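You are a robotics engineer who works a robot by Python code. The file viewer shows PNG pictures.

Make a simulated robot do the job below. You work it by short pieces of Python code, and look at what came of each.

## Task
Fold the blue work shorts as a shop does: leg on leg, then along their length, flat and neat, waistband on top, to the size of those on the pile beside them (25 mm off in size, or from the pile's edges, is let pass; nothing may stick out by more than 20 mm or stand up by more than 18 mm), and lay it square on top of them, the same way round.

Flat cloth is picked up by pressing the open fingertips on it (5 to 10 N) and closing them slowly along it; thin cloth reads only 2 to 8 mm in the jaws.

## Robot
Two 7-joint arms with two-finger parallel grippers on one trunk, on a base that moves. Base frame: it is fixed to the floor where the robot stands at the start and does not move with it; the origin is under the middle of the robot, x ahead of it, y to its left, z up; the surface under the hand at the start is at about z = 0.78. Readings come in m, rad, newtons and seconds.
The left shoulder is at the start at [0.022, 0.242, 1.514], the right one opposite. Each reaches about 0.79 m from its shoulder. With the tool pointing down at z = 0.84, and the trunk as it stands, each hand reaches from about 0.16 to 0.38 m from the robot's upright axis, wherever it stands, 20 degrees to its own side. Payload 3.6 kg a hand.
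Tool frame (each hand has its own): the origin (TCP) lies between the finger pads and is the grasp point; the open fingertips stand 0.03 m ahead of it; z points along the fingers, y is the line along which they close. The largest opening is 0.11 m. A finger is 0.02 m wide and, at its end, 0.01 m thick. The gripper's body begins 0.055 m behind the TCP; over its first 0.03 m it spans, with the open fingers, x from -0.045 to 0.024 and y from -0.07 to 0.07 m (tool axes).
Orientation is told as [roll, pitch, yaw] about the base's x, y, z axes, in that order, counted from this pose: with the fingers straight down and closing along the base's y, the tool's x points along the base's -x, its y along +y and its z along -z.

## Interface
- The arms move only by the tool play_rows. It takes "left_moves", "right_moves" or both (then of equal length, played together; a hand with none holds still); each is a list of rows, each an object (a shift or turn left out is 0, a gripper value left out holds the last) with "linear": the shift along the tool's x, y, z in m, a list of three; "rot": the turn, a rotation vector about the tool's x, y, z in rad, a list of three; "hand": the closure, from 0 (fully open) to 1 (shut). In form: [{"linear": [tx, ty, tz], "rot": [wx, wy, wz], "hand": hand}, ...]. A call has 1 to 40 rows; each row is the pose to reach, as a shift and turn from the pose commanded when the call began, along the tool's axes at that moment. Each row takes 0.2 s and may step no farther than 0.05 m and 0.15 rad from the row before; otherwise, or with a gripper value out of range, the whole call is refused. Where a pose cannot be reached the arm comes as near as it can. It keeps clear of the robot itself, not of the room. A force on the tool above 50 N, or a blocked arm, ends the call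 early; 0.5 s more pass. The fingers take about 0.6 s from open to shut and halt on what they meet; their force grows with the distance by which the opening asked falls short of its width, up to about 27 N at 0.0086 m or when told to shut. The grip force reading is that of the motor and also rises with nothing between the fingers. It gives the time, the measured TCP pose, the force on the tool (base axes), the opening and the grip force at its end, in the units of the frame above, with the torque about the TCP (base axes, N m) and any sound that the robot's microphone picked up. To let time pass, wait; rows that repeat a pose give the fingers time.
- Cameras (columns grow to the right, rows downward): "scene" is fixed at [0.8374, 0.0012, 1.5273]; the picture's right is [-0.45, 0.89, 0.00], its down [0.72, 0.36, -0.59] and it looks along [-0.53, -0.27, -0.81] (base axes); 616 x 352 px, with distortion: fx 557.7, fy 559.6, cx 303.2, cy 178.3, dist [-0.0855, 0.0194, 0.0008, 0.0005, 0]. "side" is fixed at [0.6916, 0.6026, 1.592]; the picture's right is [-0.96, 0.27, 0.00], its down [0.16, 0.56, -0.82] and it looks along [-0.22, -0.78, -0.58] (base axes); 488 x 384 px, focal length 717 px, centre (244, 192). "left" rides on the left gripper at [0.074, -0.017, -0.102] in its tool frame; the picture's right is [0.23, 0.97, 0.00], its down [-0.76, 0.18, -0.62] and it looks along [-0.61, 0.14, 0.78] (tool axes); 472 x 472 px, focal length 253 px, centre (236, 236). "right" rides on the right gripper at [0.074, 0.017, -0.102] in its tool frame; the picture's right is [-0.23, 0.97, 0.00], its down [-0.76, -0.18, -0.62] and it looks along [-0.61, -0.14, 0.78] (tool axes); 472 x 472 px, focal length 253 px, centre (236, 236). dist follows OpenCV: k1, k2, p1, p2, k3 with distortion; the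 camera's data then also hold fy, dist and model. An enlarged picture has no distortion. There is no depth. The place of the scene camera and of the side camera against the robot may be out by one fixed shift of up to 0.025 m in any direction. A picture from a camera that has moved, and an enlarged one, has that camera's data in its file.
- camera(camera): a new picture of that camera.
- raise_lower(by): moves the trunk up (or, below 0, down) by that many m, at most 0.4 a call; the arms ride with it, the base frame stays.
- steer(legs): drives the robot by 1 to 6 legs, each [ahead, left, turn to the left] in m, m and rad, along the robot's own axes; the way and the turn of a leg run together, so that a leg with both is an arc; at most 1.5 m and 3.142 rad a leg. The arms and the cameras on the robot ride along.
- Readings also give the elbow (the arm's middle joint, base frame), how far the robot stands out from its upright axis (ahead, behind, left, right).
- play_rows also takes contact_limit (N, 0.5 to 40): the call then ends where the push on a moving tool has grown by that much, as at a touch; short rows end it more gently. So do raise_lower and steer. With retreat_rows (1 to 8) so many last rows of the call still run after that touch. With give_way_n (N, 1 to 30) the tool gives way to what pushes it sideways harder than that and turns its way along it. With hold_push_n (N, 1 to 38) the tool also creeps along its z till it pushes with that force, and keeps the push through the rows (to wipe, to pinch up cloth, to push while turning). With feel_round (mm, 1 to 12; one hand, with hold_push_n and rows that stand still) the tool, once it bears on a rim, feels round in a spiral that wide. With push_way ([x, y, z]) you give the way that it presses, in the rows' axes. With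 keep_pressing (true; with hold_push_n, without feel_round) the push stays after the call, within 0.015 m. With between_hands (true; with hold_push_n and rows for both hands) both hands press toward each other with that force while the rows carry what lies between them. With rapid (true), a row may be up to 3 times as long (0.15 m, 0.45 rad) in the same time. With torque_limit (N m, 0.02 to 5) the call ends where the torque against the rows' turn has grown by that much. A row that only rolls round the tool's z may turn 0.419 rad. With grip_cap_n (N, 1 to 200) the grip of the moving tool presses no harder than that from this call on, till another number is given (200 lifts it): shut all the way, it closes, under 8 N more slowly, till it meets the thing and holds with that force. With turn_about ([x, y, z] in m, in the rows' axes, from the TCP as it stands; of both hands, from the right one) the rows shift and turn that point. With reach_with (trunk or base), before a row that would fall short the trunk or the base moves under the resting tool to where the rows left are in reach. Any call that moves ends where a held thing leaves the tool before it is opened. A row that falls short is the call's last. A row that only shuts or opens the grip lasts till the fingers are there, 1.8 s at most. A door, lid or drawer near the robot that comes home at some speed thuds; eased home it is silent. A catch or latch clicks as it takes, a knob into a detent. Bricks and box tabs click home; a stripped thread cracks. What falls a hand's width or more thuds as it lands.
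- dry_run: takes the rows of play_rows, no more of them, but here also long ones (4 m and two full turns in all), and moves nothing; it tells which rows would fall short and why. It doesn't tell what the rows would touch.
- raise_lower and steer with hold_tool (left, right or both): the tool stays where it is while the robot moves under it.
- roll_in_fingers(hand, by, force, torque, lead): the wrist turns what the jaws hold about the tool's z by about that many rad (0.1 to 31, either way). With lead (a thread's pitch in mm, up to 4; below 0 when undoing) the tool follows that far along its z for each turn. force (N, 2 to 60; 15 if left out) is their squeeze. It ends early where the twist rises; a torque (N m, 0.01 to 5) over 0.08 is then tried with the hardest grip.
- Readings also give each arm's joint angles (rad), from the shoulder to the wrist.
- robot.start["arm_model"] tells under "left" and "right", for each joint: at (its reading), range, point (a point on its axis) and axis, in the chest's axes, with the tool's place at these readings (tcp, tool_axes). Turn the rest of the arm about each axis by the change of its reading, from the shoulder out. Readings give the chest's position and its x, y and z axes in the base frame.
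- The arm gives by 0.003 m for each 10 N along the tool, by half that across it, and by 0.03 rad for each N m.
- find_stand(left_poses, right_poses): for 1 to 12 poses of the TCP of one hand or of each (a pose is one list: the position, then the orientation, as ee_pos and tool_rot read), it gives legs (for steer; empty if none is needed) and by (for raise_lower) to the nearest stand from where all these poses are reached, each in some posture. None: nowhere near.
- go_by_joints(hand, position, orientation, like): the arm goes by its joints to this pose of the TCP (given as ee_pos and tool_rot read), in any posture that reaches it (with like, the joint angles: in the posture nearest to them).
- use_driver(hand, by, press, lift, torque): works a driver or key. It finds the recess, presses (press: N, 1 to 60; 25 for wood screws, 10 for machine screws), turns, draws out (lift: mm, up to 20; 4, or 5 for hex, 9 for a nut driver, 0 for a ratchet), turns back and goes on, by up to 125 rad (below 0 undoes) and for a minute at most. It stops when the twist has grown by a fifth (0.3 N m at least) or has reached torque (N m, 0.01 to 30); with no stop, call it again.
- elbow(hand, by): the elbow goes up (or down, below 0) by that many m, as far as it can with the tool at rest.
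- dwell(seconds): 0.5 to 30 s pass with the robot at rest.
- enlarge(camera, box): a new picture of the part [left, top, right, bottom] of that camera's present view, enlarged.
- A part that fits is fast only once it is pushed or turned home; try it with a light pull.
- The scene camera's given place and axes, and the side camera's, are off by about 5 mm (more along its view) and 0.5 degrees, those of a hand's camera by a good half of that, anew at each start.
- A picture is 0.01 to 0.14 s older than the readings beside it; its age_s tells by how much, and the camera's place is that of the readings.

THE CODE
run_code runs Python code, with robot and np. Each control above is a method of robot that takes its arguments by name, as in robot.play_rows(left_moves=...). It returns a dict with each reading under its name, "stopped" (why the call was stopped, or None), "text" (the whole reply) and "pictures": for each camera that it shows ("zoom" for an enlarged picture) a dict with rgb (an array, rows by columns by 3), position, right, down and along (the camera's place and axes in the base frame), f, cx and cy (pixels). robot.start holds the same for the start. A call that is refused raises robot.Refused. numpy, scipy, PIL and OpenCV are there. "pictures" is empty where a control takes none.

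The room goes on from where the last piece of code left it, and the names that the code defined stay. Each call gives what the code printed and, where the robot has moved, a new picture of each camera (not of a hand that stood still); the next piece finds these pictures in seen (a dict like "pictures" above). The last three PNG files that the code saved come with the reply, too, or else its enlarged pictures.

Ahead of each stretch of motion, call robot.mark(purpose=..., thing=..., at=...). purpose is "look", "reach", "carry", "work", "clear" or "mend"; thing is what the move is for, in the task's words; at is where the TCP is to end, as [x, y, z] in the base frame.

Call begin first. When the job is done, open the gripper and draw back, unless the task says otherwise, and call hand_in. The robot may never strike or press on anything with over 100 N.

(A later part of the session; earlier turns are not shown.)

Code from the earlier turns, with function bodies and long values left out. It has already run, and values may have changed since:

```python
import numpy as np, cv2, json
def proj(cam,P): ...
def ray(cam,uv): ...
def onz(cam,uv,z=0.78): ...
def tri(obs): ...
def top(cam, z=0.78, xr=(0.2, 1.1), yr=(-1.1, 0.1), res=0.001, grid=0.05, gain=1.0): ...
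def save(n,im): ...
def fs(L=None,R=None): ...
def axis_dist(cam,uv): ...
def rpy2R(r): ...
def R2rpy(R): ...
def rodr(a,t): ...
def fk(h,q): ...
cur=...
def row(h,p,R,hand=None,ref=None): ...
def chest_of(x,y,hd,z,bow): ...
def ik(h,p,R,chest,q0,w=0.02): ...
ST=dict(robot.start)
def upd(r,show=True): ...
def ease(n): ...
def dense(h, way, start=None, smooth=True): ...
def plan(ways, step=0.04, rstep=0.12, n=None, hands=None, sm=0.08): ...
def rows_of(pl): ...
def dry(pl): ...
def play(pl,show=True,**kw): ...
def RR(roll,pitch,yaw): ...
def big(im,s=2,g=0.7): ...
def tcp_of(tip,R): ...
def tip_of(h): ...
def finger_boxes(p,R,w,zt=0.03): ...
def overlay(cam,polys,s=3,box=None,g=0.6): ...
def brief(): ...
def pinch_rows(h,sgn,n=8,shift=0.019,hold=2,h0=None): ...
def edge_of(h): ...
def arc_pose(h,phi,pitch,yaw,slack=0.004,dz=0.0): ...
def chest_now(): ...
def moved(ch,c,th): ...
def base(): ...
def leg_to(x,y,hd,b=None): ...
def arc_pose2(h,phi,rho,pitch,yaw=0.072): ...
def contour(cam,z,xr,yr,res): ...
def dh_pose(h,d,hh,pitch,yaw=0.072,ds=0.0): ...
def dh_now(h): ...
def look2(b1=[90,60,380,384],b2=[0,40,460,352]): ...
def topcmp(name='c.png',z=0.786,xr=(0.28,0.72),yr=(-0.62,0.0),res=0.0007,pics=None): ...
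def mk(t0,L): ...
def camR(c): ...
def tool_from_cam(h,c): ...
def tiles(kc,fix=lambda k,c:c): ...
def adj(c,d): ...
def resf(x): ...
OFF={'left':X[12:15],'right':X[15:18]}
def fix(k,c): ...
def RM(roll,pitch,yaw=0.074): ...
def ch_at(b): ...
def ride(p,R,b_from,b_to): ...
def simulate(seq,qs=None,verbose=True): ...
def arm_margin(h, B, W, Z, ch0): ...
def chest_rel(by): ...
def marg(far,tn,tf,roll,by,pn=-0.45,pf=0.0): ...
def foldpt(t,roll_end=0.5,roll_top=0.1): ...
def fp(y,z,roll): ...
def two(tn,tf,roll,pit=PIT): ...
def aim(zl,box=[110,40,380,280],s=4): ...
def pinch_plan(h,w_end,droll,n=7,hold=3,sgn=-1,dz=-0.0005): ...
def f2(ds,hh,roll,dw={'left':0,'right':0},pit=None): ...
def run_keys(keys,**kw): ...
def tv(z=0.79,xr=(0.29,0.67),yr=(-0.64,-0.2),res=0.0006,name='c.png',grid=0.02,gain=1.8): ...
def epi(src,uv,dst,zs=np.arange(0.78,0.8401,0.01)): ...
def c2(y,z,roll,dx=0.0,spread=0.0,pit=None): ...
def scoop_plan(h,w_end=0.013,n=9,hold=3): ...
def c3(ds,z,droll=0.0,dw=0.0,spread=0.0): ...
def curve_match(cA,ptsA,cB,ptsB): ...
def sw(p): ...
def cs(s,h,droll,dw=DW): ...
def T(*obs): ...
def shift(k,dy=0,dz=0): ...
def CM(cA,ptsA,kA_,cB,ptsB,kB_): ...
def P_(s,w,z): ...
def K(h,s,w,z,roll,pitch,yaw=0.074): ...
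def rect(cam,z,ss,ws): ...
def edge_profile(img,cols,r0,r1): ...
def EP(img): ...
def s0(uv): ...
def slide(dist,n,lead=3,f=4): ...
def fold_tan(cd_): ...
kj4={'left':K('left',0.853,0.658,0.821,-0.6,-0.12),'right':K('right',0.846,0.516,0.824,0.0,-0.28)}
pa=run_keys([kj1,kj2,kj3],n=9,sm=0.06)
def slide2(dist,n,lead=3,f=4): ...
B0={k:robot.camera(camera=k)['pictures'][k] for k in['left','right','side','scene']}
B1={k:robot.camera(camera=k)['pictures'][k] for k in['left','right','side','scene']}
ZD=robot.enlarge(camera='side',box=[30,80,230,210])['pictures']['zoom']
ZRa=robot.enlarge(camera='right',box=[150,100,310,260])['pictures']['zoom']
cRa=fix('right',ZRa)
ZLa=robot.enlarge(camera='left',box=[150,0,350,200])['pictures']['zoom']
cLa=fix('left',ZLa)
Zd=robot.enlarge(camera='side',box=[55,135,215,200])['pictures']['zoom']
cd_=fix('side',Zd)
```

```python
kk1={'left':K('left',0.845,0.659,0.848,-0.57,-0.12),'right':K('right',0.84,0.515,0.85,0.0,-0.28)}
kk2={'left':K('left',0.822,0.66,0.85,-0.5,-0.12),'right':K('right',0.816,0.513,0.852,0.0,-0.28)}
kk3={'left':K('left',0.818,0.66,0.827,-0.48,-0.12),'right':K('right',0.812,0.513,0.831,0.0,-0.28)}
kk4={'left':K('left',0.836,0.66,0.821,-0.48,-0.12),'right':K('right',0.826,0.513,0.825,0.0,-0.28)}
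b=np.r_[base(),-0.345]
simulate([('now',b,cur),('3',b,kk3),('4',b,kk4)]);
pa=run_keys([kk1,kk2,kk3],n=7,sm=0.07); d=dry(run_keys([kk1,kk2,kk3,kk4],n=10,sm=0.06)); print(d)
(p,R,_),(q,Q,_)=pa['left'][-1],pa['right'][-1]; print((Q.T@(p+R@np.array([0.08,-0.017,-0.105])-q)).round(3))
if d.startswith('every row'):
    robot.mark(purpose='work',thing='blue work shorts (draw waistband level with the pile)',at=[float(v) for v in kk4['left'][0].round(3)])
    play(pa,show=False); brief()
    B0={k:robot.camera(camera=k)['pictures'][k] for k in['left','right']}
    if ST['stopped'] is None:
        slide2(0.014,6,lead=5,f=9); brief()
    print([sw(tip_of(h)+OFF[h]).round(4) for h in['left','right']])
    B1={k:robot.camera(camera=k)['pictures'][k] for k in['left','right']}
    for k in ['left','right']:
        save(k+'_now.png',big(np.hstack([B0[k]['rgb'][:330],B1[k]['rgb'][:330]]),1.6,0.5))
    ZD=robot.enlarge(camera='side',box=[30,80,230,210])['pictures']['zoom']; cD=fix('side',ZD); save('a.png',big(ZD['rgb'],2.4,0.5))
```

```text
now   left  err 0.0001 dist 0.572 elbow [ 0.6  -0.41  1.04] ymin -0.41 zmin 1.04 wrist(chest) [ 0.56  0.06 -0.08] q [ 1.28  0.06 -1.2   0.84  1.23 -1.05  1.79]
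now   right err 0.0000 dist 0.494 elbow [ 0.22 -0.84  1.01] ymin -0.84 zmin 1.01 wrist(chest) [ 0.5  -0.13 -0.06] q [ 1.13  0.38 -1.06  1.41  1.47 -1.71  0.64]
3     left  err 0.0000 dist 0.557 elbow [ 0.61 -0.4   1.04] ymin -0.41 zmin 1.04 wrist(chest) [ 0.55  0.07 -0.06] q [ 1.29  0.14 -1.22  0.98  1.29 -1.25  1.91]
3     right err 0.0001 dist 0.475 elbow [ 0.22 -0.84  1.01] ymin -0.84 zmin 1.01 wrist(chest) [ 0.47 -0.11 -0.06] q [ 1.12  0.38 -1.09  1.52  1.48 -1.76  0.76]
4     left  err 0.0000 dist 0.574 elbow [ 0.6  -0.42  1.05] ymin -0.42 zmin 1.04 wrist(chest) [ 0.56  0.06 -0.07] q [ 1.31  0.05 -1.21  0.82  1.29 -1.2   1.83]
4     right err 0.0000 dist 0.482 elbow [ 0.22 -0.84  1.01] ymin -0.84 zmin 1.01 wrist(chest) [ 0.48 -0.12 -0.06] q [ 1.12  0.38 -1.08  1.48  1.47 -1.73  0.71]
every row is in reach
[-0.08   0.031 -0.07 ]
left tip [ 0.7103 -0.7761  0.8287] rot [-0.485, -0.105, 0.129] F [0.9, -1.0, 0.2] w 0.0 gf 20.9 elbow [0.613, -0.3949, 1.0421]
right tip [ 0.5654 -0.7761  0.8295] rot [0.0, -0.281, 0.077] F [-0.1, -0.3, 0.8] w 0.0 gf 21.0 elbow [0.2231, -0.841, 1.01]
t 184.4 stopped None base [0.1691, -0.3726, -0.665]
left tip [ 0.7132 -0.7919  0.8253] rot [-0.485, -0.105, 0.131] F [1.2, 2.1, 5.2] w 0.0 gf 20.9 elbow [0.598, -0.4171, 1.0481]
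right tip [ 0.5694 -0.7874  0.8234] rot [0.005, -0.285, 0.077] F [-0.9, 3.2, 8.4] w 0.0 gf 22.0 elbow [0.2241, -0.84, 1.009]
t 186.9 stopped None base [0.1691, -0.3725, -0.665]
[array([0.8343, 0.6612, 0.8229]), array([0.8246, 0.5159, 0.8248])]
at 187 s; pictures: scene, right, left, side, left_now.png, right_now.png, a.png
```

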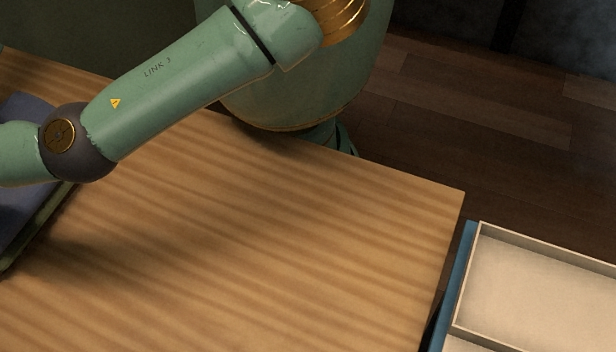

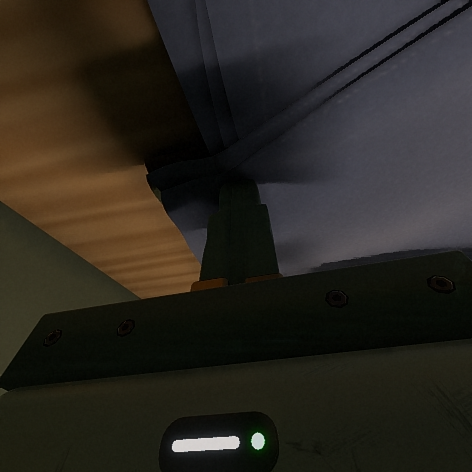

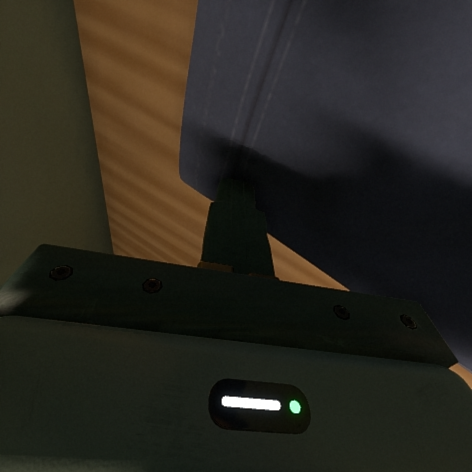

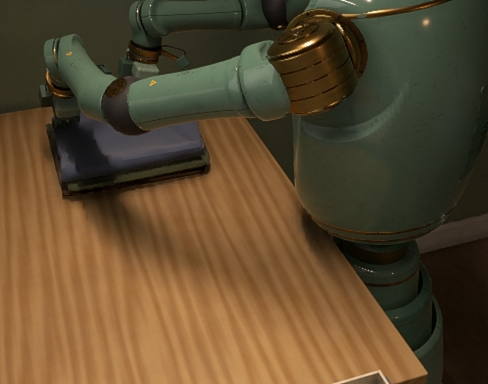

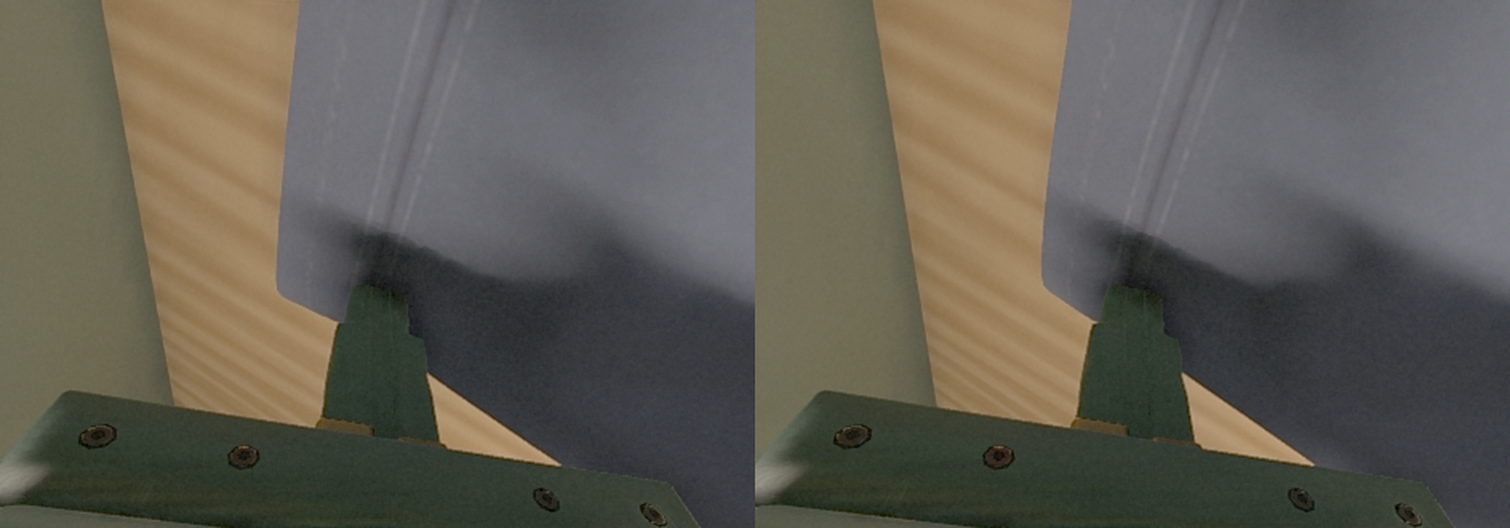

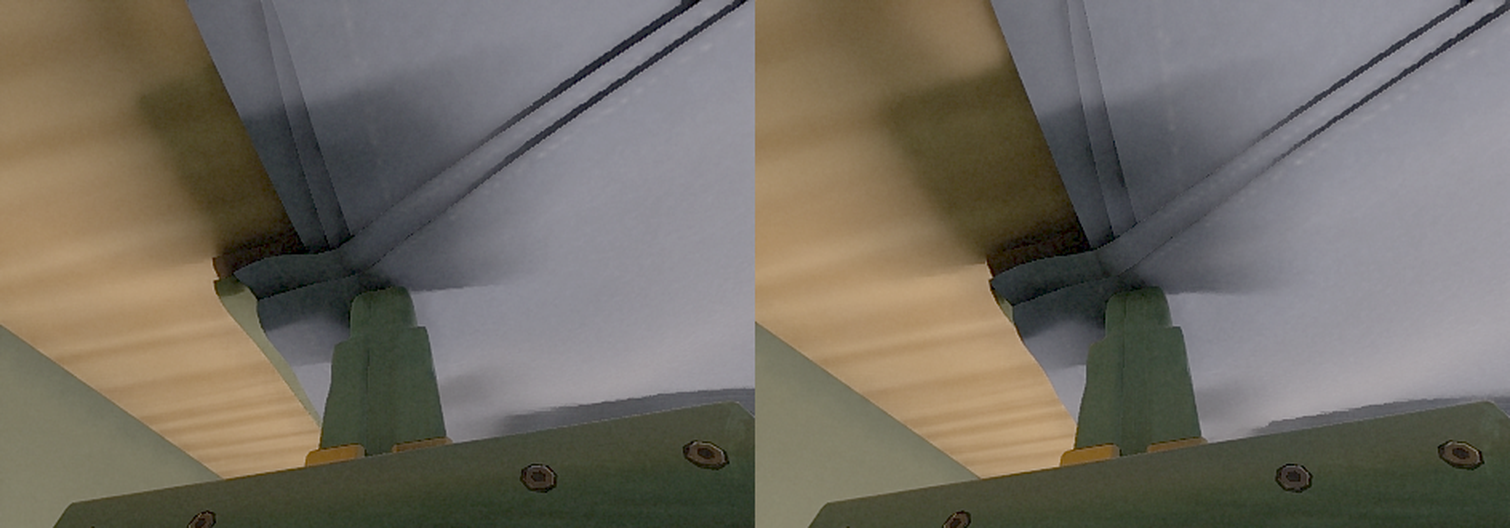

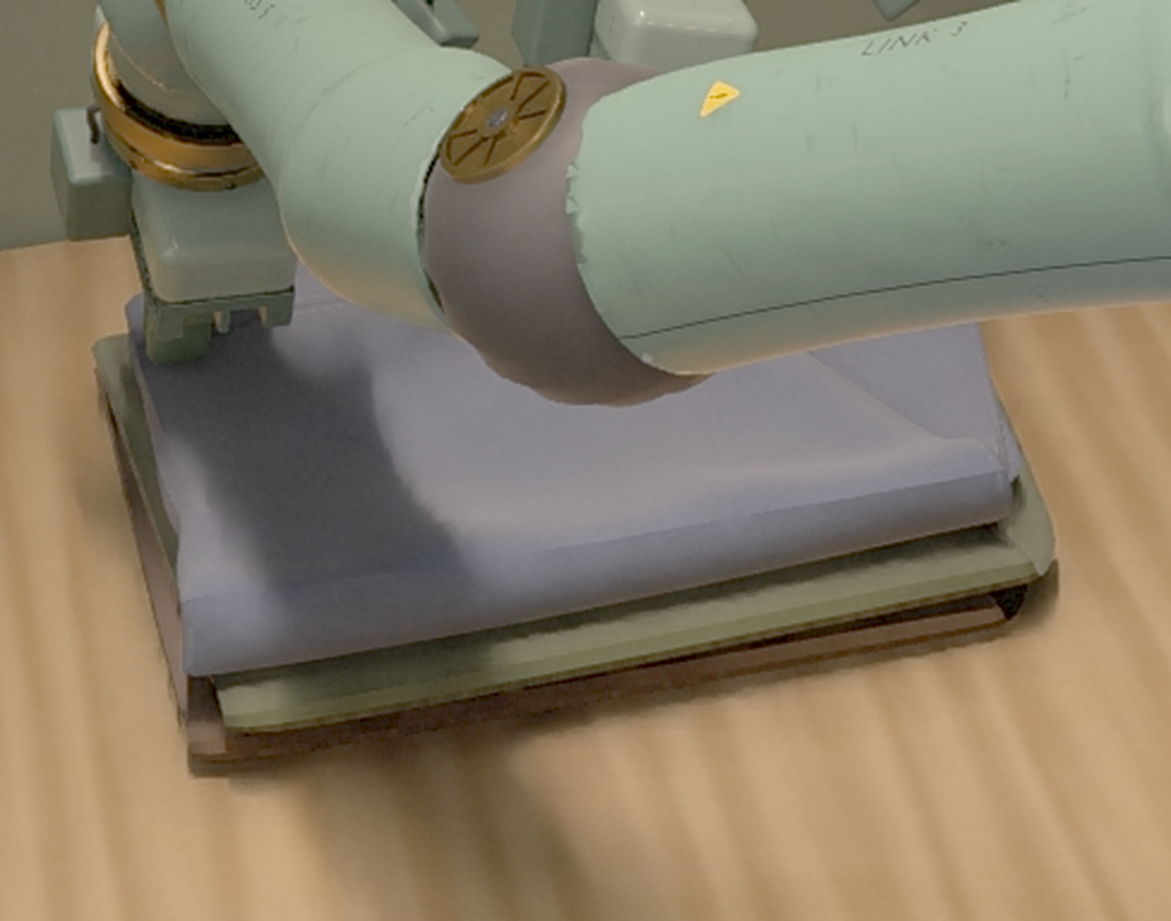

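```python
ZRa=robot.enlarge(camera='right',box=[120,110,280,270])['pictures']['zoom']; cRa=fix('right',ZRa); save('a.png',big(ZRa['rgb'],2,0.4))
Zd=robot.enlarge(camera='side',box=[55,135,215,200])['pictures']['zoom']; cd_=fix('side',Zd); save('b.png',big(Zd['rgb'],2.4,0.45))
Zs=robot.enlarge(camera='scene',box=[0,150,110,285])['pictures']['zoom']; cs_=fix('scene',Zs); save('c.png',big(Zs['rgb'],2,0.4))
print(fold_tan(cd_), fold_tan(cs_))
B=B1; cl=fix('left',B['left']); f=B['left']['rgb'].astype(float); m=cv2.GaussianBlur((f[...,2]-f[...,0])/(f.sum(2)+1),(0,0),0.8)
for r in (20,80,140,170):
    g=np.gradient(m[r,150:230]); i=int(np.argmax(g)); print([sw(onz(cl,np.array([150+i,r],float),z)).round(4).tolist() for z in (0.825,0.83,0.835)])
```

```text
[0.64, 0.6375, 0.6355, 0.6335, 0.6335, 0.6345] [0.63, 0.6475, 0.6305, 0.6295, 0.6295, 0.63]
[[0.8733, 0.5881, 0.825], [0.8698, 0.5874, 0.83], [0.8663, 0.5867, 0.835]]
[[0.8746, 0.6111, 0.825], [0.871, 0.6093, 0.83], [0.8675, 0.6076, 0.835]]
[[0.875, 0.6418, 0.825], [0.8714, 0.6387, 0.83], [0.8678, 0.6356, 0.835]]
[[0.8745, 0.6613, 0.825], [0.8709, 0.6573, 0.83], [0.8674, 0.6534, 0.835]]
at 187 s; pictures: a.png, b.png, c.png
```

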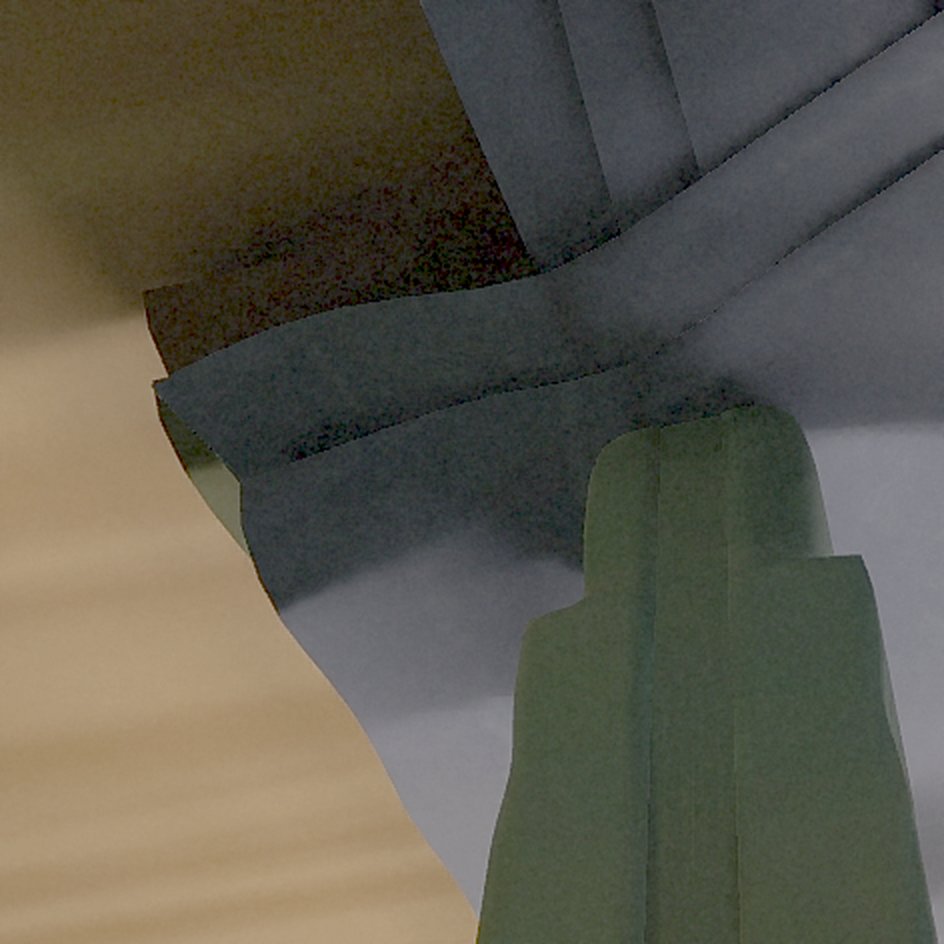

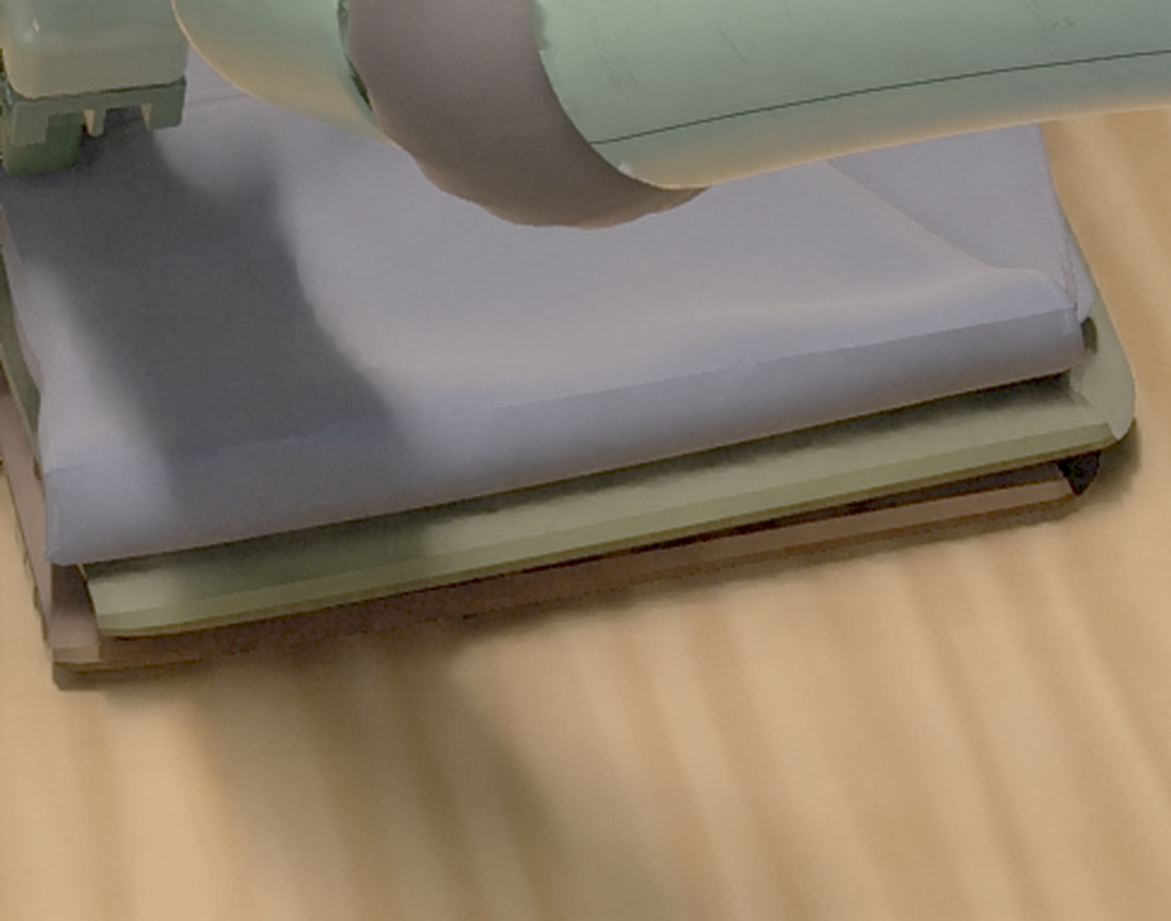

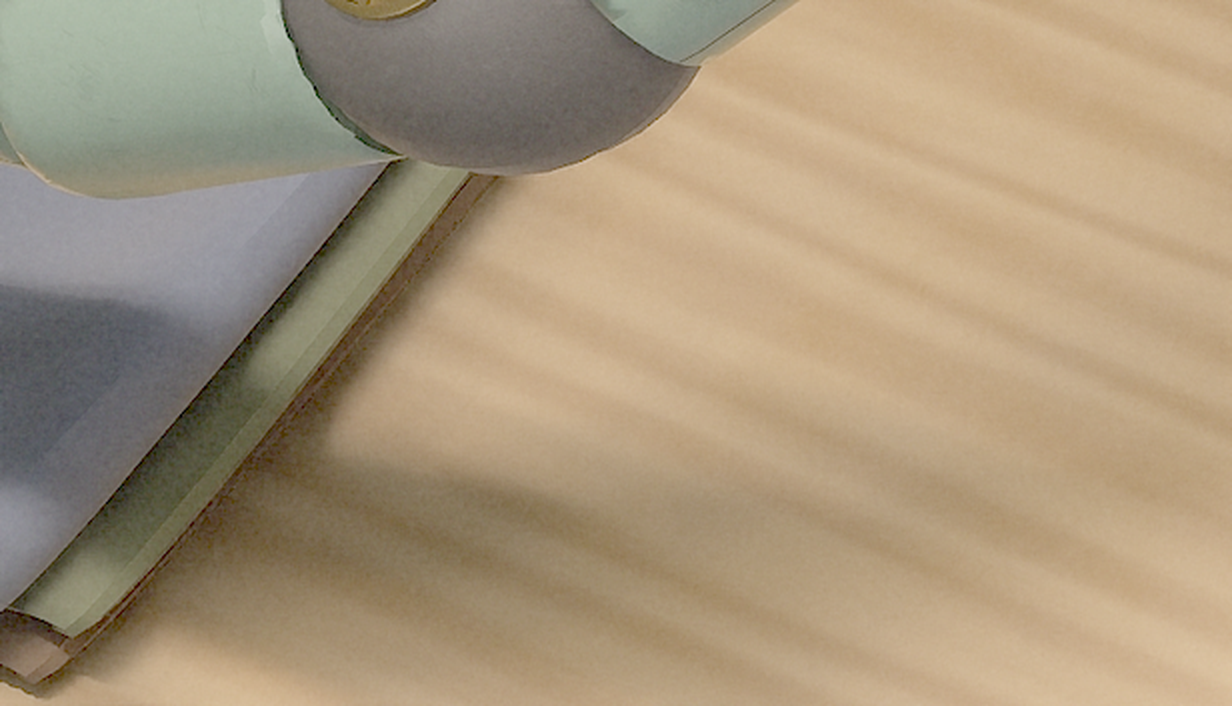

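```python
kl1={'right':K('right',0.818,0.508,0.856,0.0,-0.3)}
kl2={'right':K('right',0.72,0.508,0.872,-0.03,-0.33)}
kl3={'right':K('right',0.642,0.532,0.87,-0.05,-0.33)}
kl4={'right':K('right',0.634,0.538,0.831,-0.05,-0.33)}
b=np.r_[base(),-0.345]
simulate([('now',b,{'right':cur['right']}),('1',b,kl1),('2',b,kl2),('3',b,kl3),('4',b,kl4)]);
pa=run_keys([kl1,kl2,kl3,kl4],n=12,sm=0.06); d=dry(pa); print(d)
def segd(a,b_,c,d_):
    t=np.linspace(0,1,25); A=a+np.outer(t,b_-a); C=c+np.outer(t,d_-c); return np.linalg.norm(A[:,None]-C[None],axis=2).min()
pL,RL=cur['left']; eL=np.array(ST['left_elbow']); wL=pL-0.19*RL[:,2]
for q,Q,_ in pa['right']:
    print(round(segd(eL,wL,q-0.06*Q[:,2],q-0.2*Q[:,2]),3),(Q.T@(pL+RL@np.array([0.08,-0.017,-0.105])-q)).round(3))
```

```text
now   right err 0.0000 dist 0.485 elbow [ 0.22 -0.84  1.01] ymin -0.84 zmin 1.01 wrist(chest) [ 0.49 -0.12 -0.06] q [ 1.12  0.38 -1.08  1.47  1.47 -1.72  0.69]
1     right err 0.0001 dist 0.464 elbow [ 0.22 -0.85  1.02] ymin -0.85 zmin 1.01 wrist(chest) [ 0.47 -0.12 -0.03] q [ 1.15  0.42 -1.08  1.58  1.53 -1.79  0.79]
2     right err 0.0000 dist 0.420 elbow [ 0.24 -0.83  1.02] ymin -0.85 zmin 1.02 wrist(chest) [ 0.39 -0.05 -0.03] q [ 1.17  0.32 -1.19  1.8   1.49 -1.91  1.15]
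3     right err 0.0000 dist 0.432 elbow [ 0.29 -0.79  1.01] ymin -0.82 zmin 1.01 wrist(chest) [ 0.36  0.03 -0.04] q [ 1.19  0.12 -1.29  1.74  1.45 -1.98  1.34]
4     right err 0.0000 dist 0.448 elbow [ 0.28 -0.77  1.  ] ymin -0.78 zmin 1.00 wrist(chest) [ 0.36  0.04 -0.08] q [ 1.12  0.09 -1.32  1.66  1.32 -1.88  1.26]
every row is in reach
0.188 [-0.08   0.026 -0.061]
0.186 [-0.079  0.021 -0.047]
0.18 [-0.079  0.007 -0.036]
0.172 [-0.078 -0.018 -0.032]
0.166 [-0.076 -0.045 -0.026]
0.16 [-0.074 -0.074 -0.021]
0.149 [-0.068 -0.102 -0.021]
0.137 [-0.059 -0.129 -0.022]
0.127 [-0.053 -0.151 -0.025]
0.125 [-0.052 -0.162 -0.038]
0.127 [-0.055 -0.166 -0.052]
0.128 [-0.057 -0.168 -0.062]
at 187 s; pictures: scene, side
```

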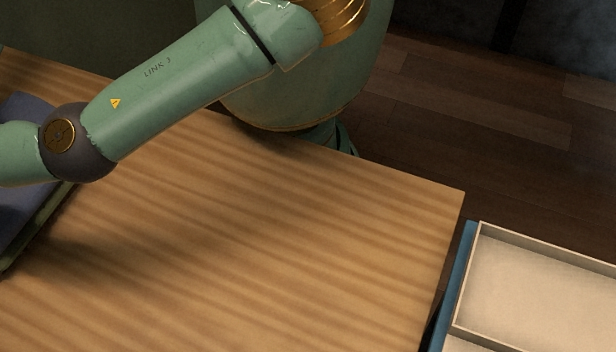

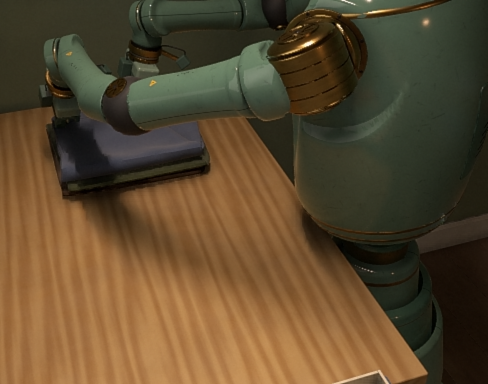

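```python
kl3={'right':K('right',0.642,0.526,0.87,-0.05,-0.33)}
kl4={'right':K('right',0.634,0.533,0.831,-0.05,-0.33)}
pa=run_keys([kl1,kl2,kl3,kl4],n=12,sm=0.06)
robot.mark(purpose='work',thing='blue work shorts (press the fold flat)',at=[float(v) for v in kl4['right'][0].round(3)])
play(pa,show=False)
st=[{'linear':[0,0,0],'rot':[0,0,0]}]*4
if ST['stopped'] is None: upd(robot.play_rows(right_moves=st,hold_push_n=8),show=False)
brief(); print([sw(tip_of(h)+OFF[h]).round(4) for h in['left','right']])
c=robot.camera(camera='right')['pictures']['right']; save('right_now.png',big(c['rgb'],2,0.5))
c=robot.camera(camera='left')['pictures']['left']; save('left_now.png',big(c['rgb'],2,0.5))
ZD=robot.enlarge(camera='side',box=[30,80,230,210])['pictures']['zoom']; cD=fix('side',ZD); save('a.png',big(ZD['rgb'],2.4,0.5))
```

```text
left tip [ 0.7132 -0.7927  0.8252] rot [-0.487, -0.106, 0.131] F [1.3, 1.4, 5.4] w 0.0 gf 21.4 elbow [0.598, -0.4171, 1.0481]
right tip [ 0.5742 -0.5975  0.8246] rot [-0.056, -0.325, 0.091] F [-1.3, -1.3, 6.1] w 0.0 gf 21.0 elbow [0.283, -0.7749, 0.9942]
t 190.8 stopped None base [0.1691, -0.3725, -0.665]
[array([0.835 , 0.6611, 0.8229]), array([0.6354, 0.533 , 0.826 ])]
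at 191 s; pictures: scene, right, side, right_now.png, left_now.png, a.png
```

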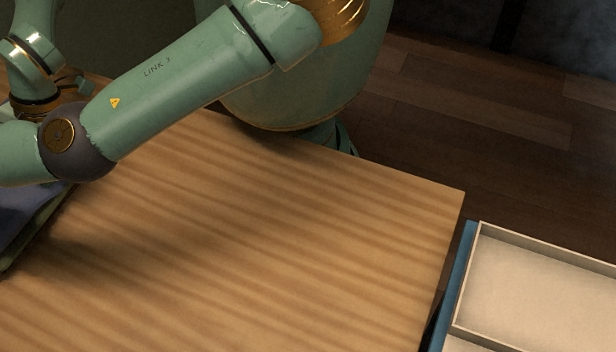

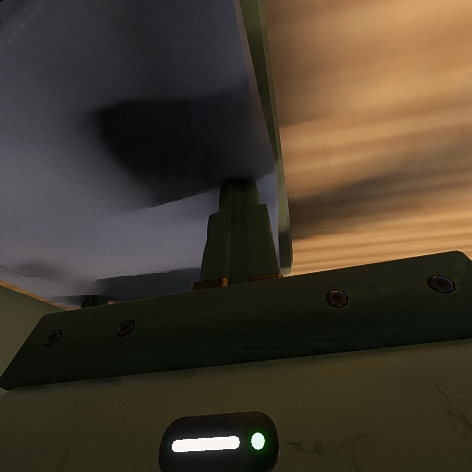

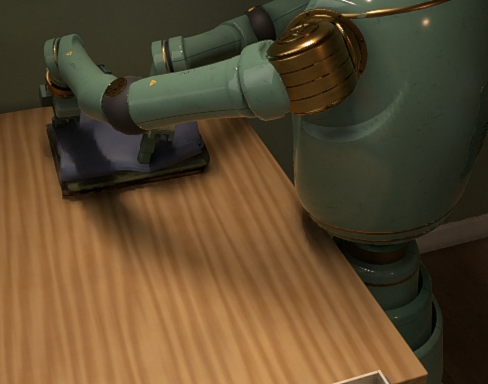

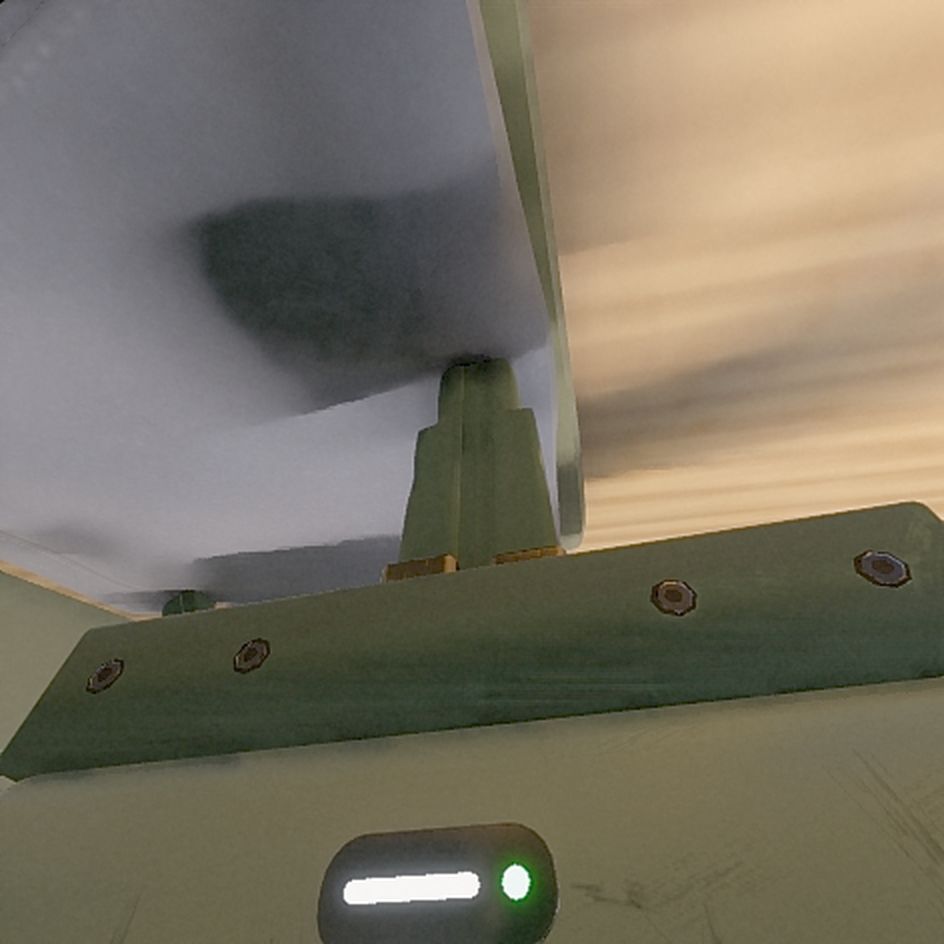

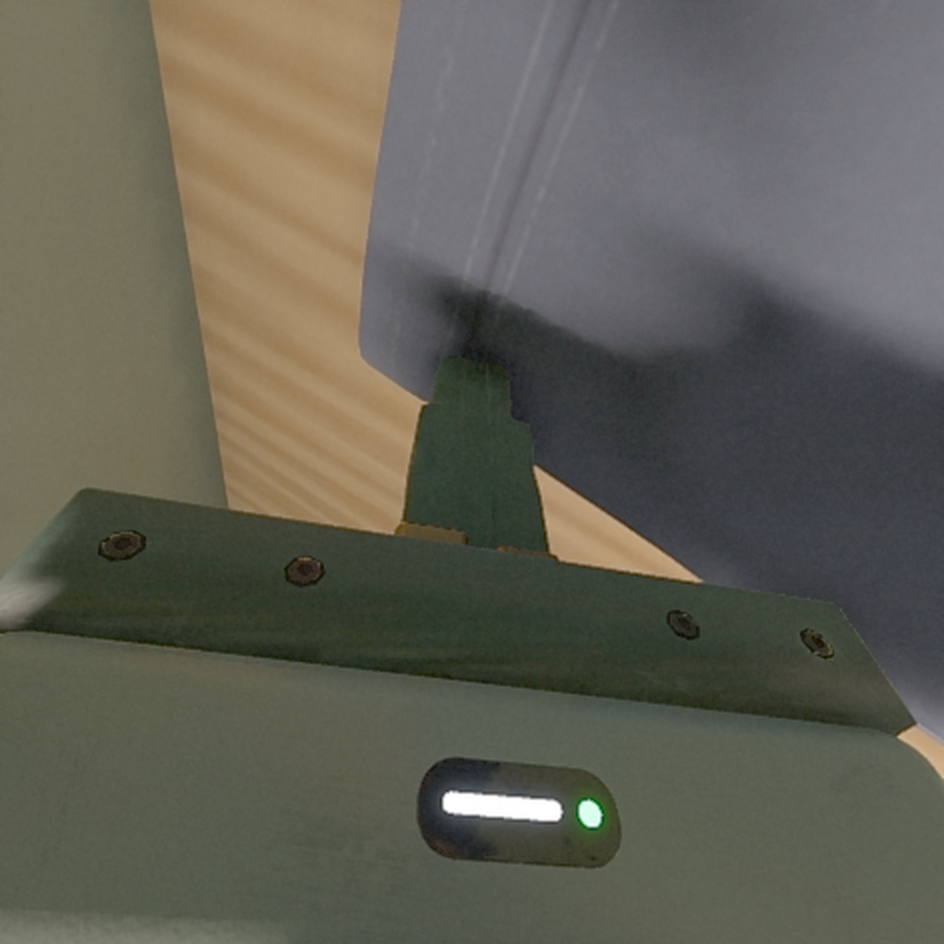

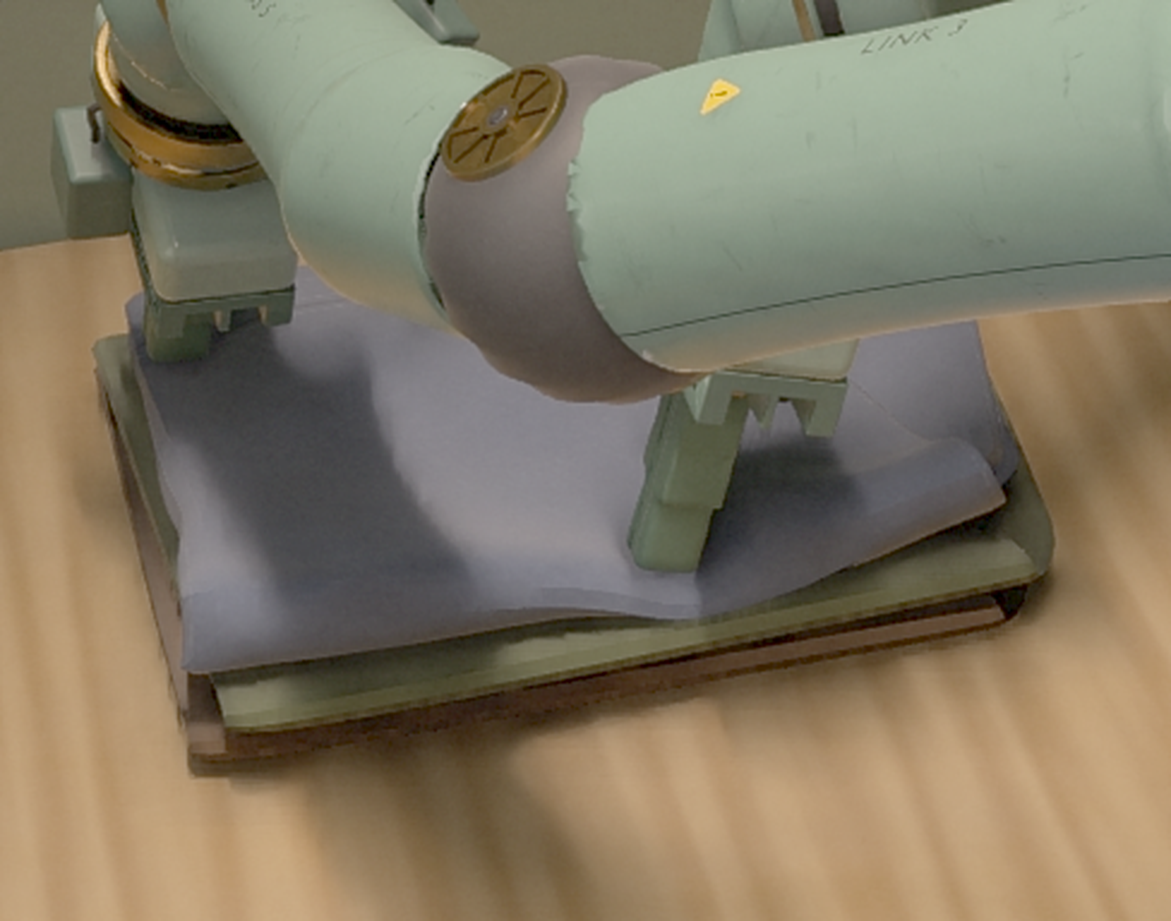

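```python
km1={'right':K('right',0.638,0.524,0.866,-0.05,-0.3)}
km2={'right':K('right',0.643,0.462,0.872,-0.05,-0.12)}
km3={'right':K('right',0.639,0.452,0.83,-0.04,-0.05)}
pa=run_keys([km1,km2,km3],n=8,sm=0.07); d=dry(pa); print(d)
if d.startswith('every row'):
    robot.mark(purpose='work',thing='blue work shorts (press the fold flat)',at=[float(v) for v in km3['right'][0].round(3)])
    play(pa,show=False)
    if ST['stopped'] is None: upd(robot.play_rows(right_moves=st,hold_push_n=8),show=False)
brief(); print([sw(tip_of(h)+OFF[h]).round(4) for h in['left','right']])
c=robot.camera(camera='right')['pictures']['right']; save('right_now.png',big(c['rgb'],2,0.5))
ZD=robot.enlarge(camera='side',box=[30,80,230,210])['pictures']['zoom']; cD=fix('side',ZD); save('a.png',big(ZD['rgb'],2.4,0.5))
```

```text
every row is in reach
left tip [ 0.7132 -0.7927  0.8252] rot [-0.487, -0.105, 0.131] F [0.9, 1.4, 5.2] w 0.0 gf 21.3 elbow [0.5988, -0.4171, 1.048]
right tip [ 0.4945 -0.6058  0.8236] rot [-0.038, -0.047, 0.078] F [-0.4, -0.6, 7.6] w 0.0 gf 21.4 elbow [0.2769, -0.7989, 1.0132]
t 193.9 stopped None base [0.1691, -0.3725, -0.665]
[array([0.835 , 0.6611, 0.8229]), array([0.6385, 0.453 , 0.825 ])]
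at 194 s; pictures: scene, right, side, right_now.png, a.png
```

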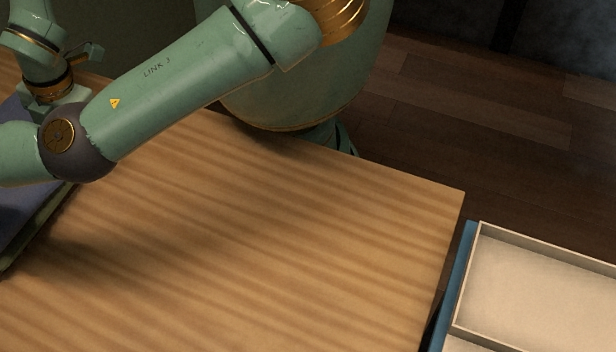

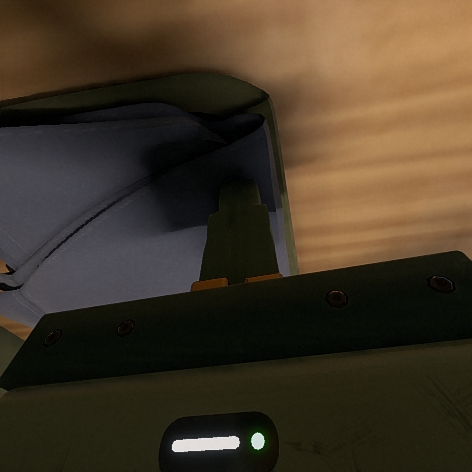

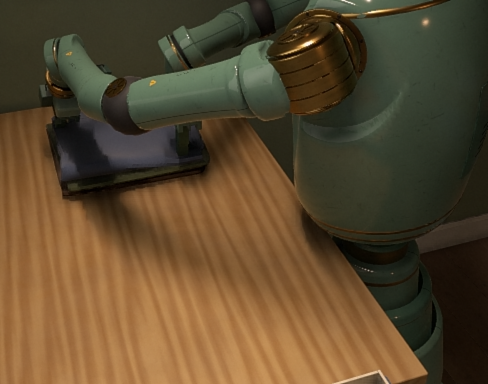

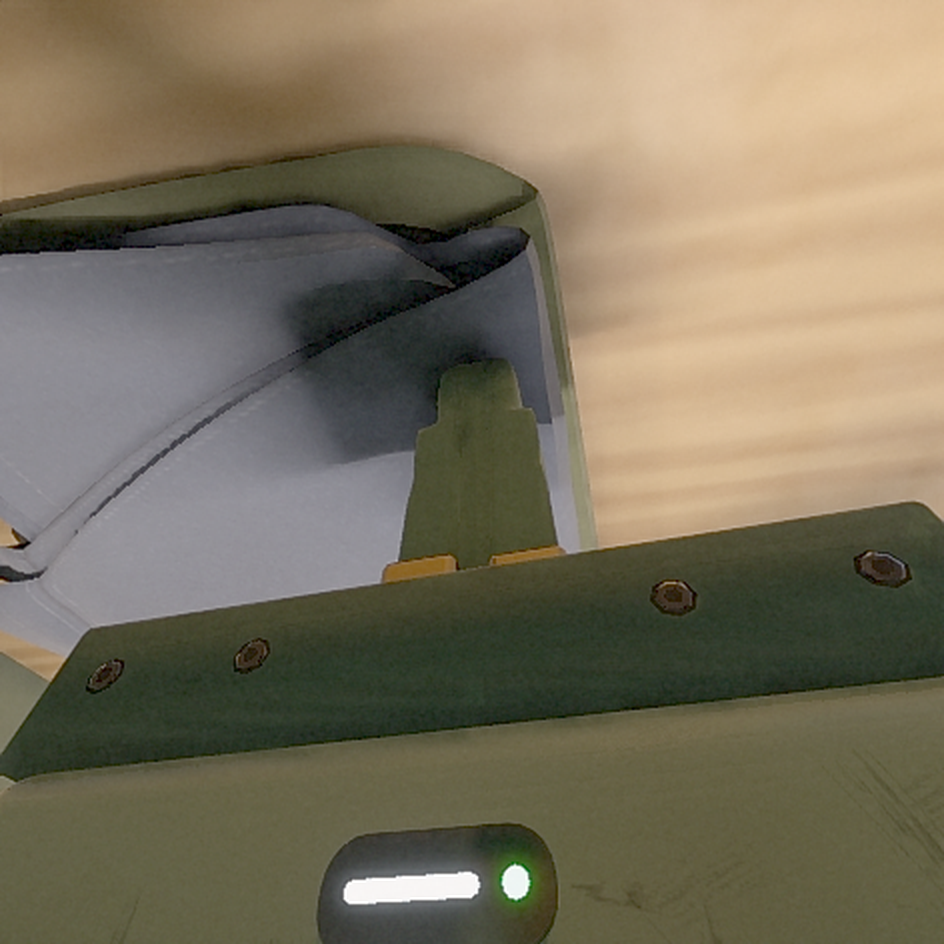

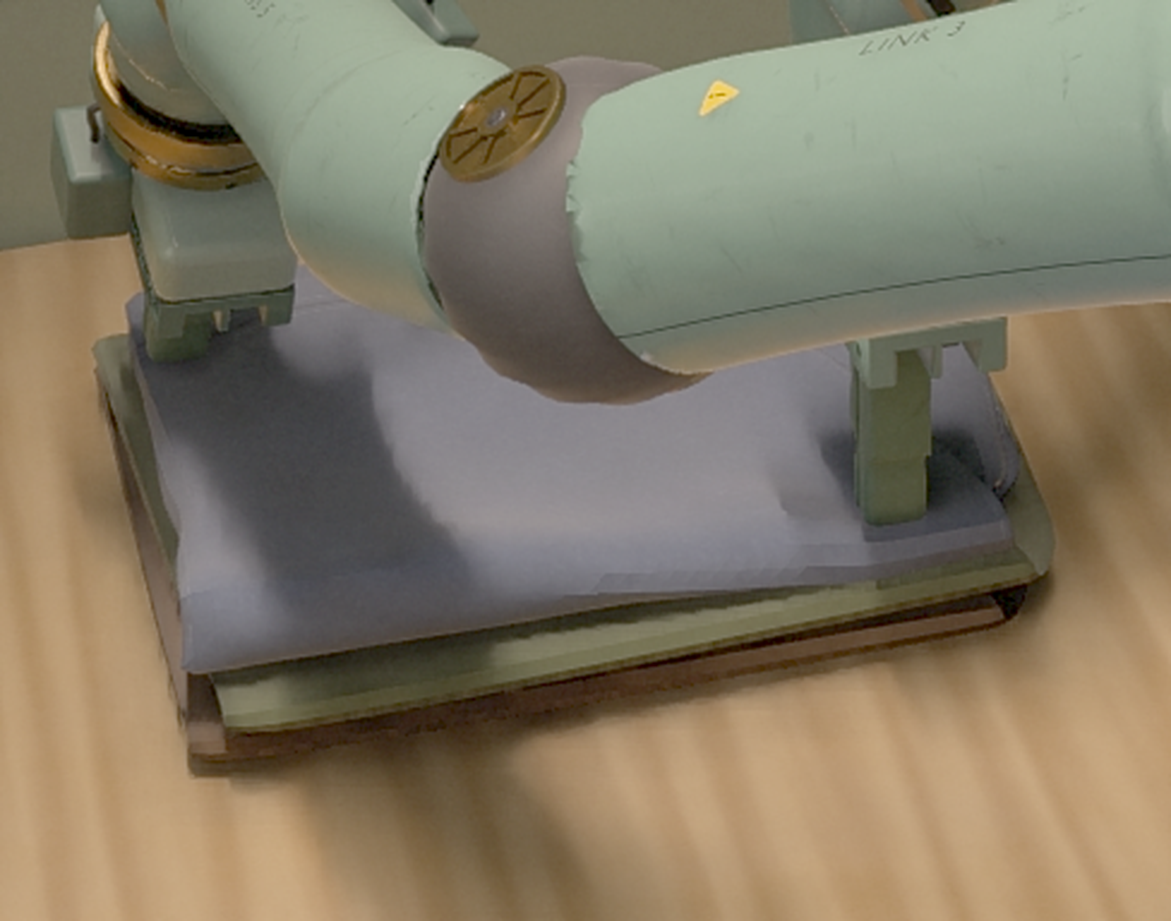

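```python
kn1={'left':K('left',0.822,0.66,0.86,-0.45,-0.11)}
kn2={'left':K('left',0.73,0.65,0.873,-0.28,-0.08)}
kn3={'left':K('left',0.642,0.64,0.87,-0.1,-0.04)}
kn4={'left':K('left',0.634,0.638,0.827,-0.06,-0.03)}
pa=run_keys([kn1,kn2,kn3,kn4],n=12,sm=0.06); d=dry(pa); print(d)
q,Q=cur['right']; p,R,_=pa['left'][-1]; print((Q.T@(p+R@np.array([0.08,-0.017,-0.105])-q)).round(3))
if d.startswith('every row'):
    robot.mark(purpose='work',thing='blue work shorts (press the fold flat)',at=[float(v) for v in kn4['left'][0].round(3)])
    play(pa,show=False)
    if ST['stopped'] is None: upd(robot.play_rows(left_moves=st+st[:1],hold_push_n=8),show=False)
brief(); print([sw(tip_of(h)+OFF[h]).round(4) for h in['left','right']])
c=robot.camera(camera='left')['pictures']['left']; save('left_now.png',big(c['rgb'],2,0.5))
c=robot.camera(camera='right')['pictures']['right']; save('right_now.png',big(c['rgb'],2,0.5))
ZD=robot.enlarge(camera='side',box=[30,80,230,210])['pictures']['zoom']; cD=fix('side',ZD); save('a.png',big(ZD['rgb'],2.4,0.5))
```

```text
every row is in reach
[-0.105 -0.016 -0.104]
left tip [ 0.6765 -0.594   0.8234] rot [-0.063, -0.03, 0.08] F [-0.7, 0.8, 7.2] w 0.0 gf 21.9 elbow [0.66, -0.2919, 1.0471]
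right tip [ 0.4941 -0.6065  0.8238] rot [-0.038, -0.047, 0.078] F [-0.1, 0.1, 4.8] w 0.0 gf 21.2 elbow [0.277, -0.799, 1.0128]
t 198.0 stopped None base [0.1691, -0.3725, -0.665]
[array([0.6344, 0.6375, 0.821 ]), array([0.6392, 0.4525, 0.8252])]
at 198 s; pictures: scene, left, side, left_now.png, right_now.png, a.png
```

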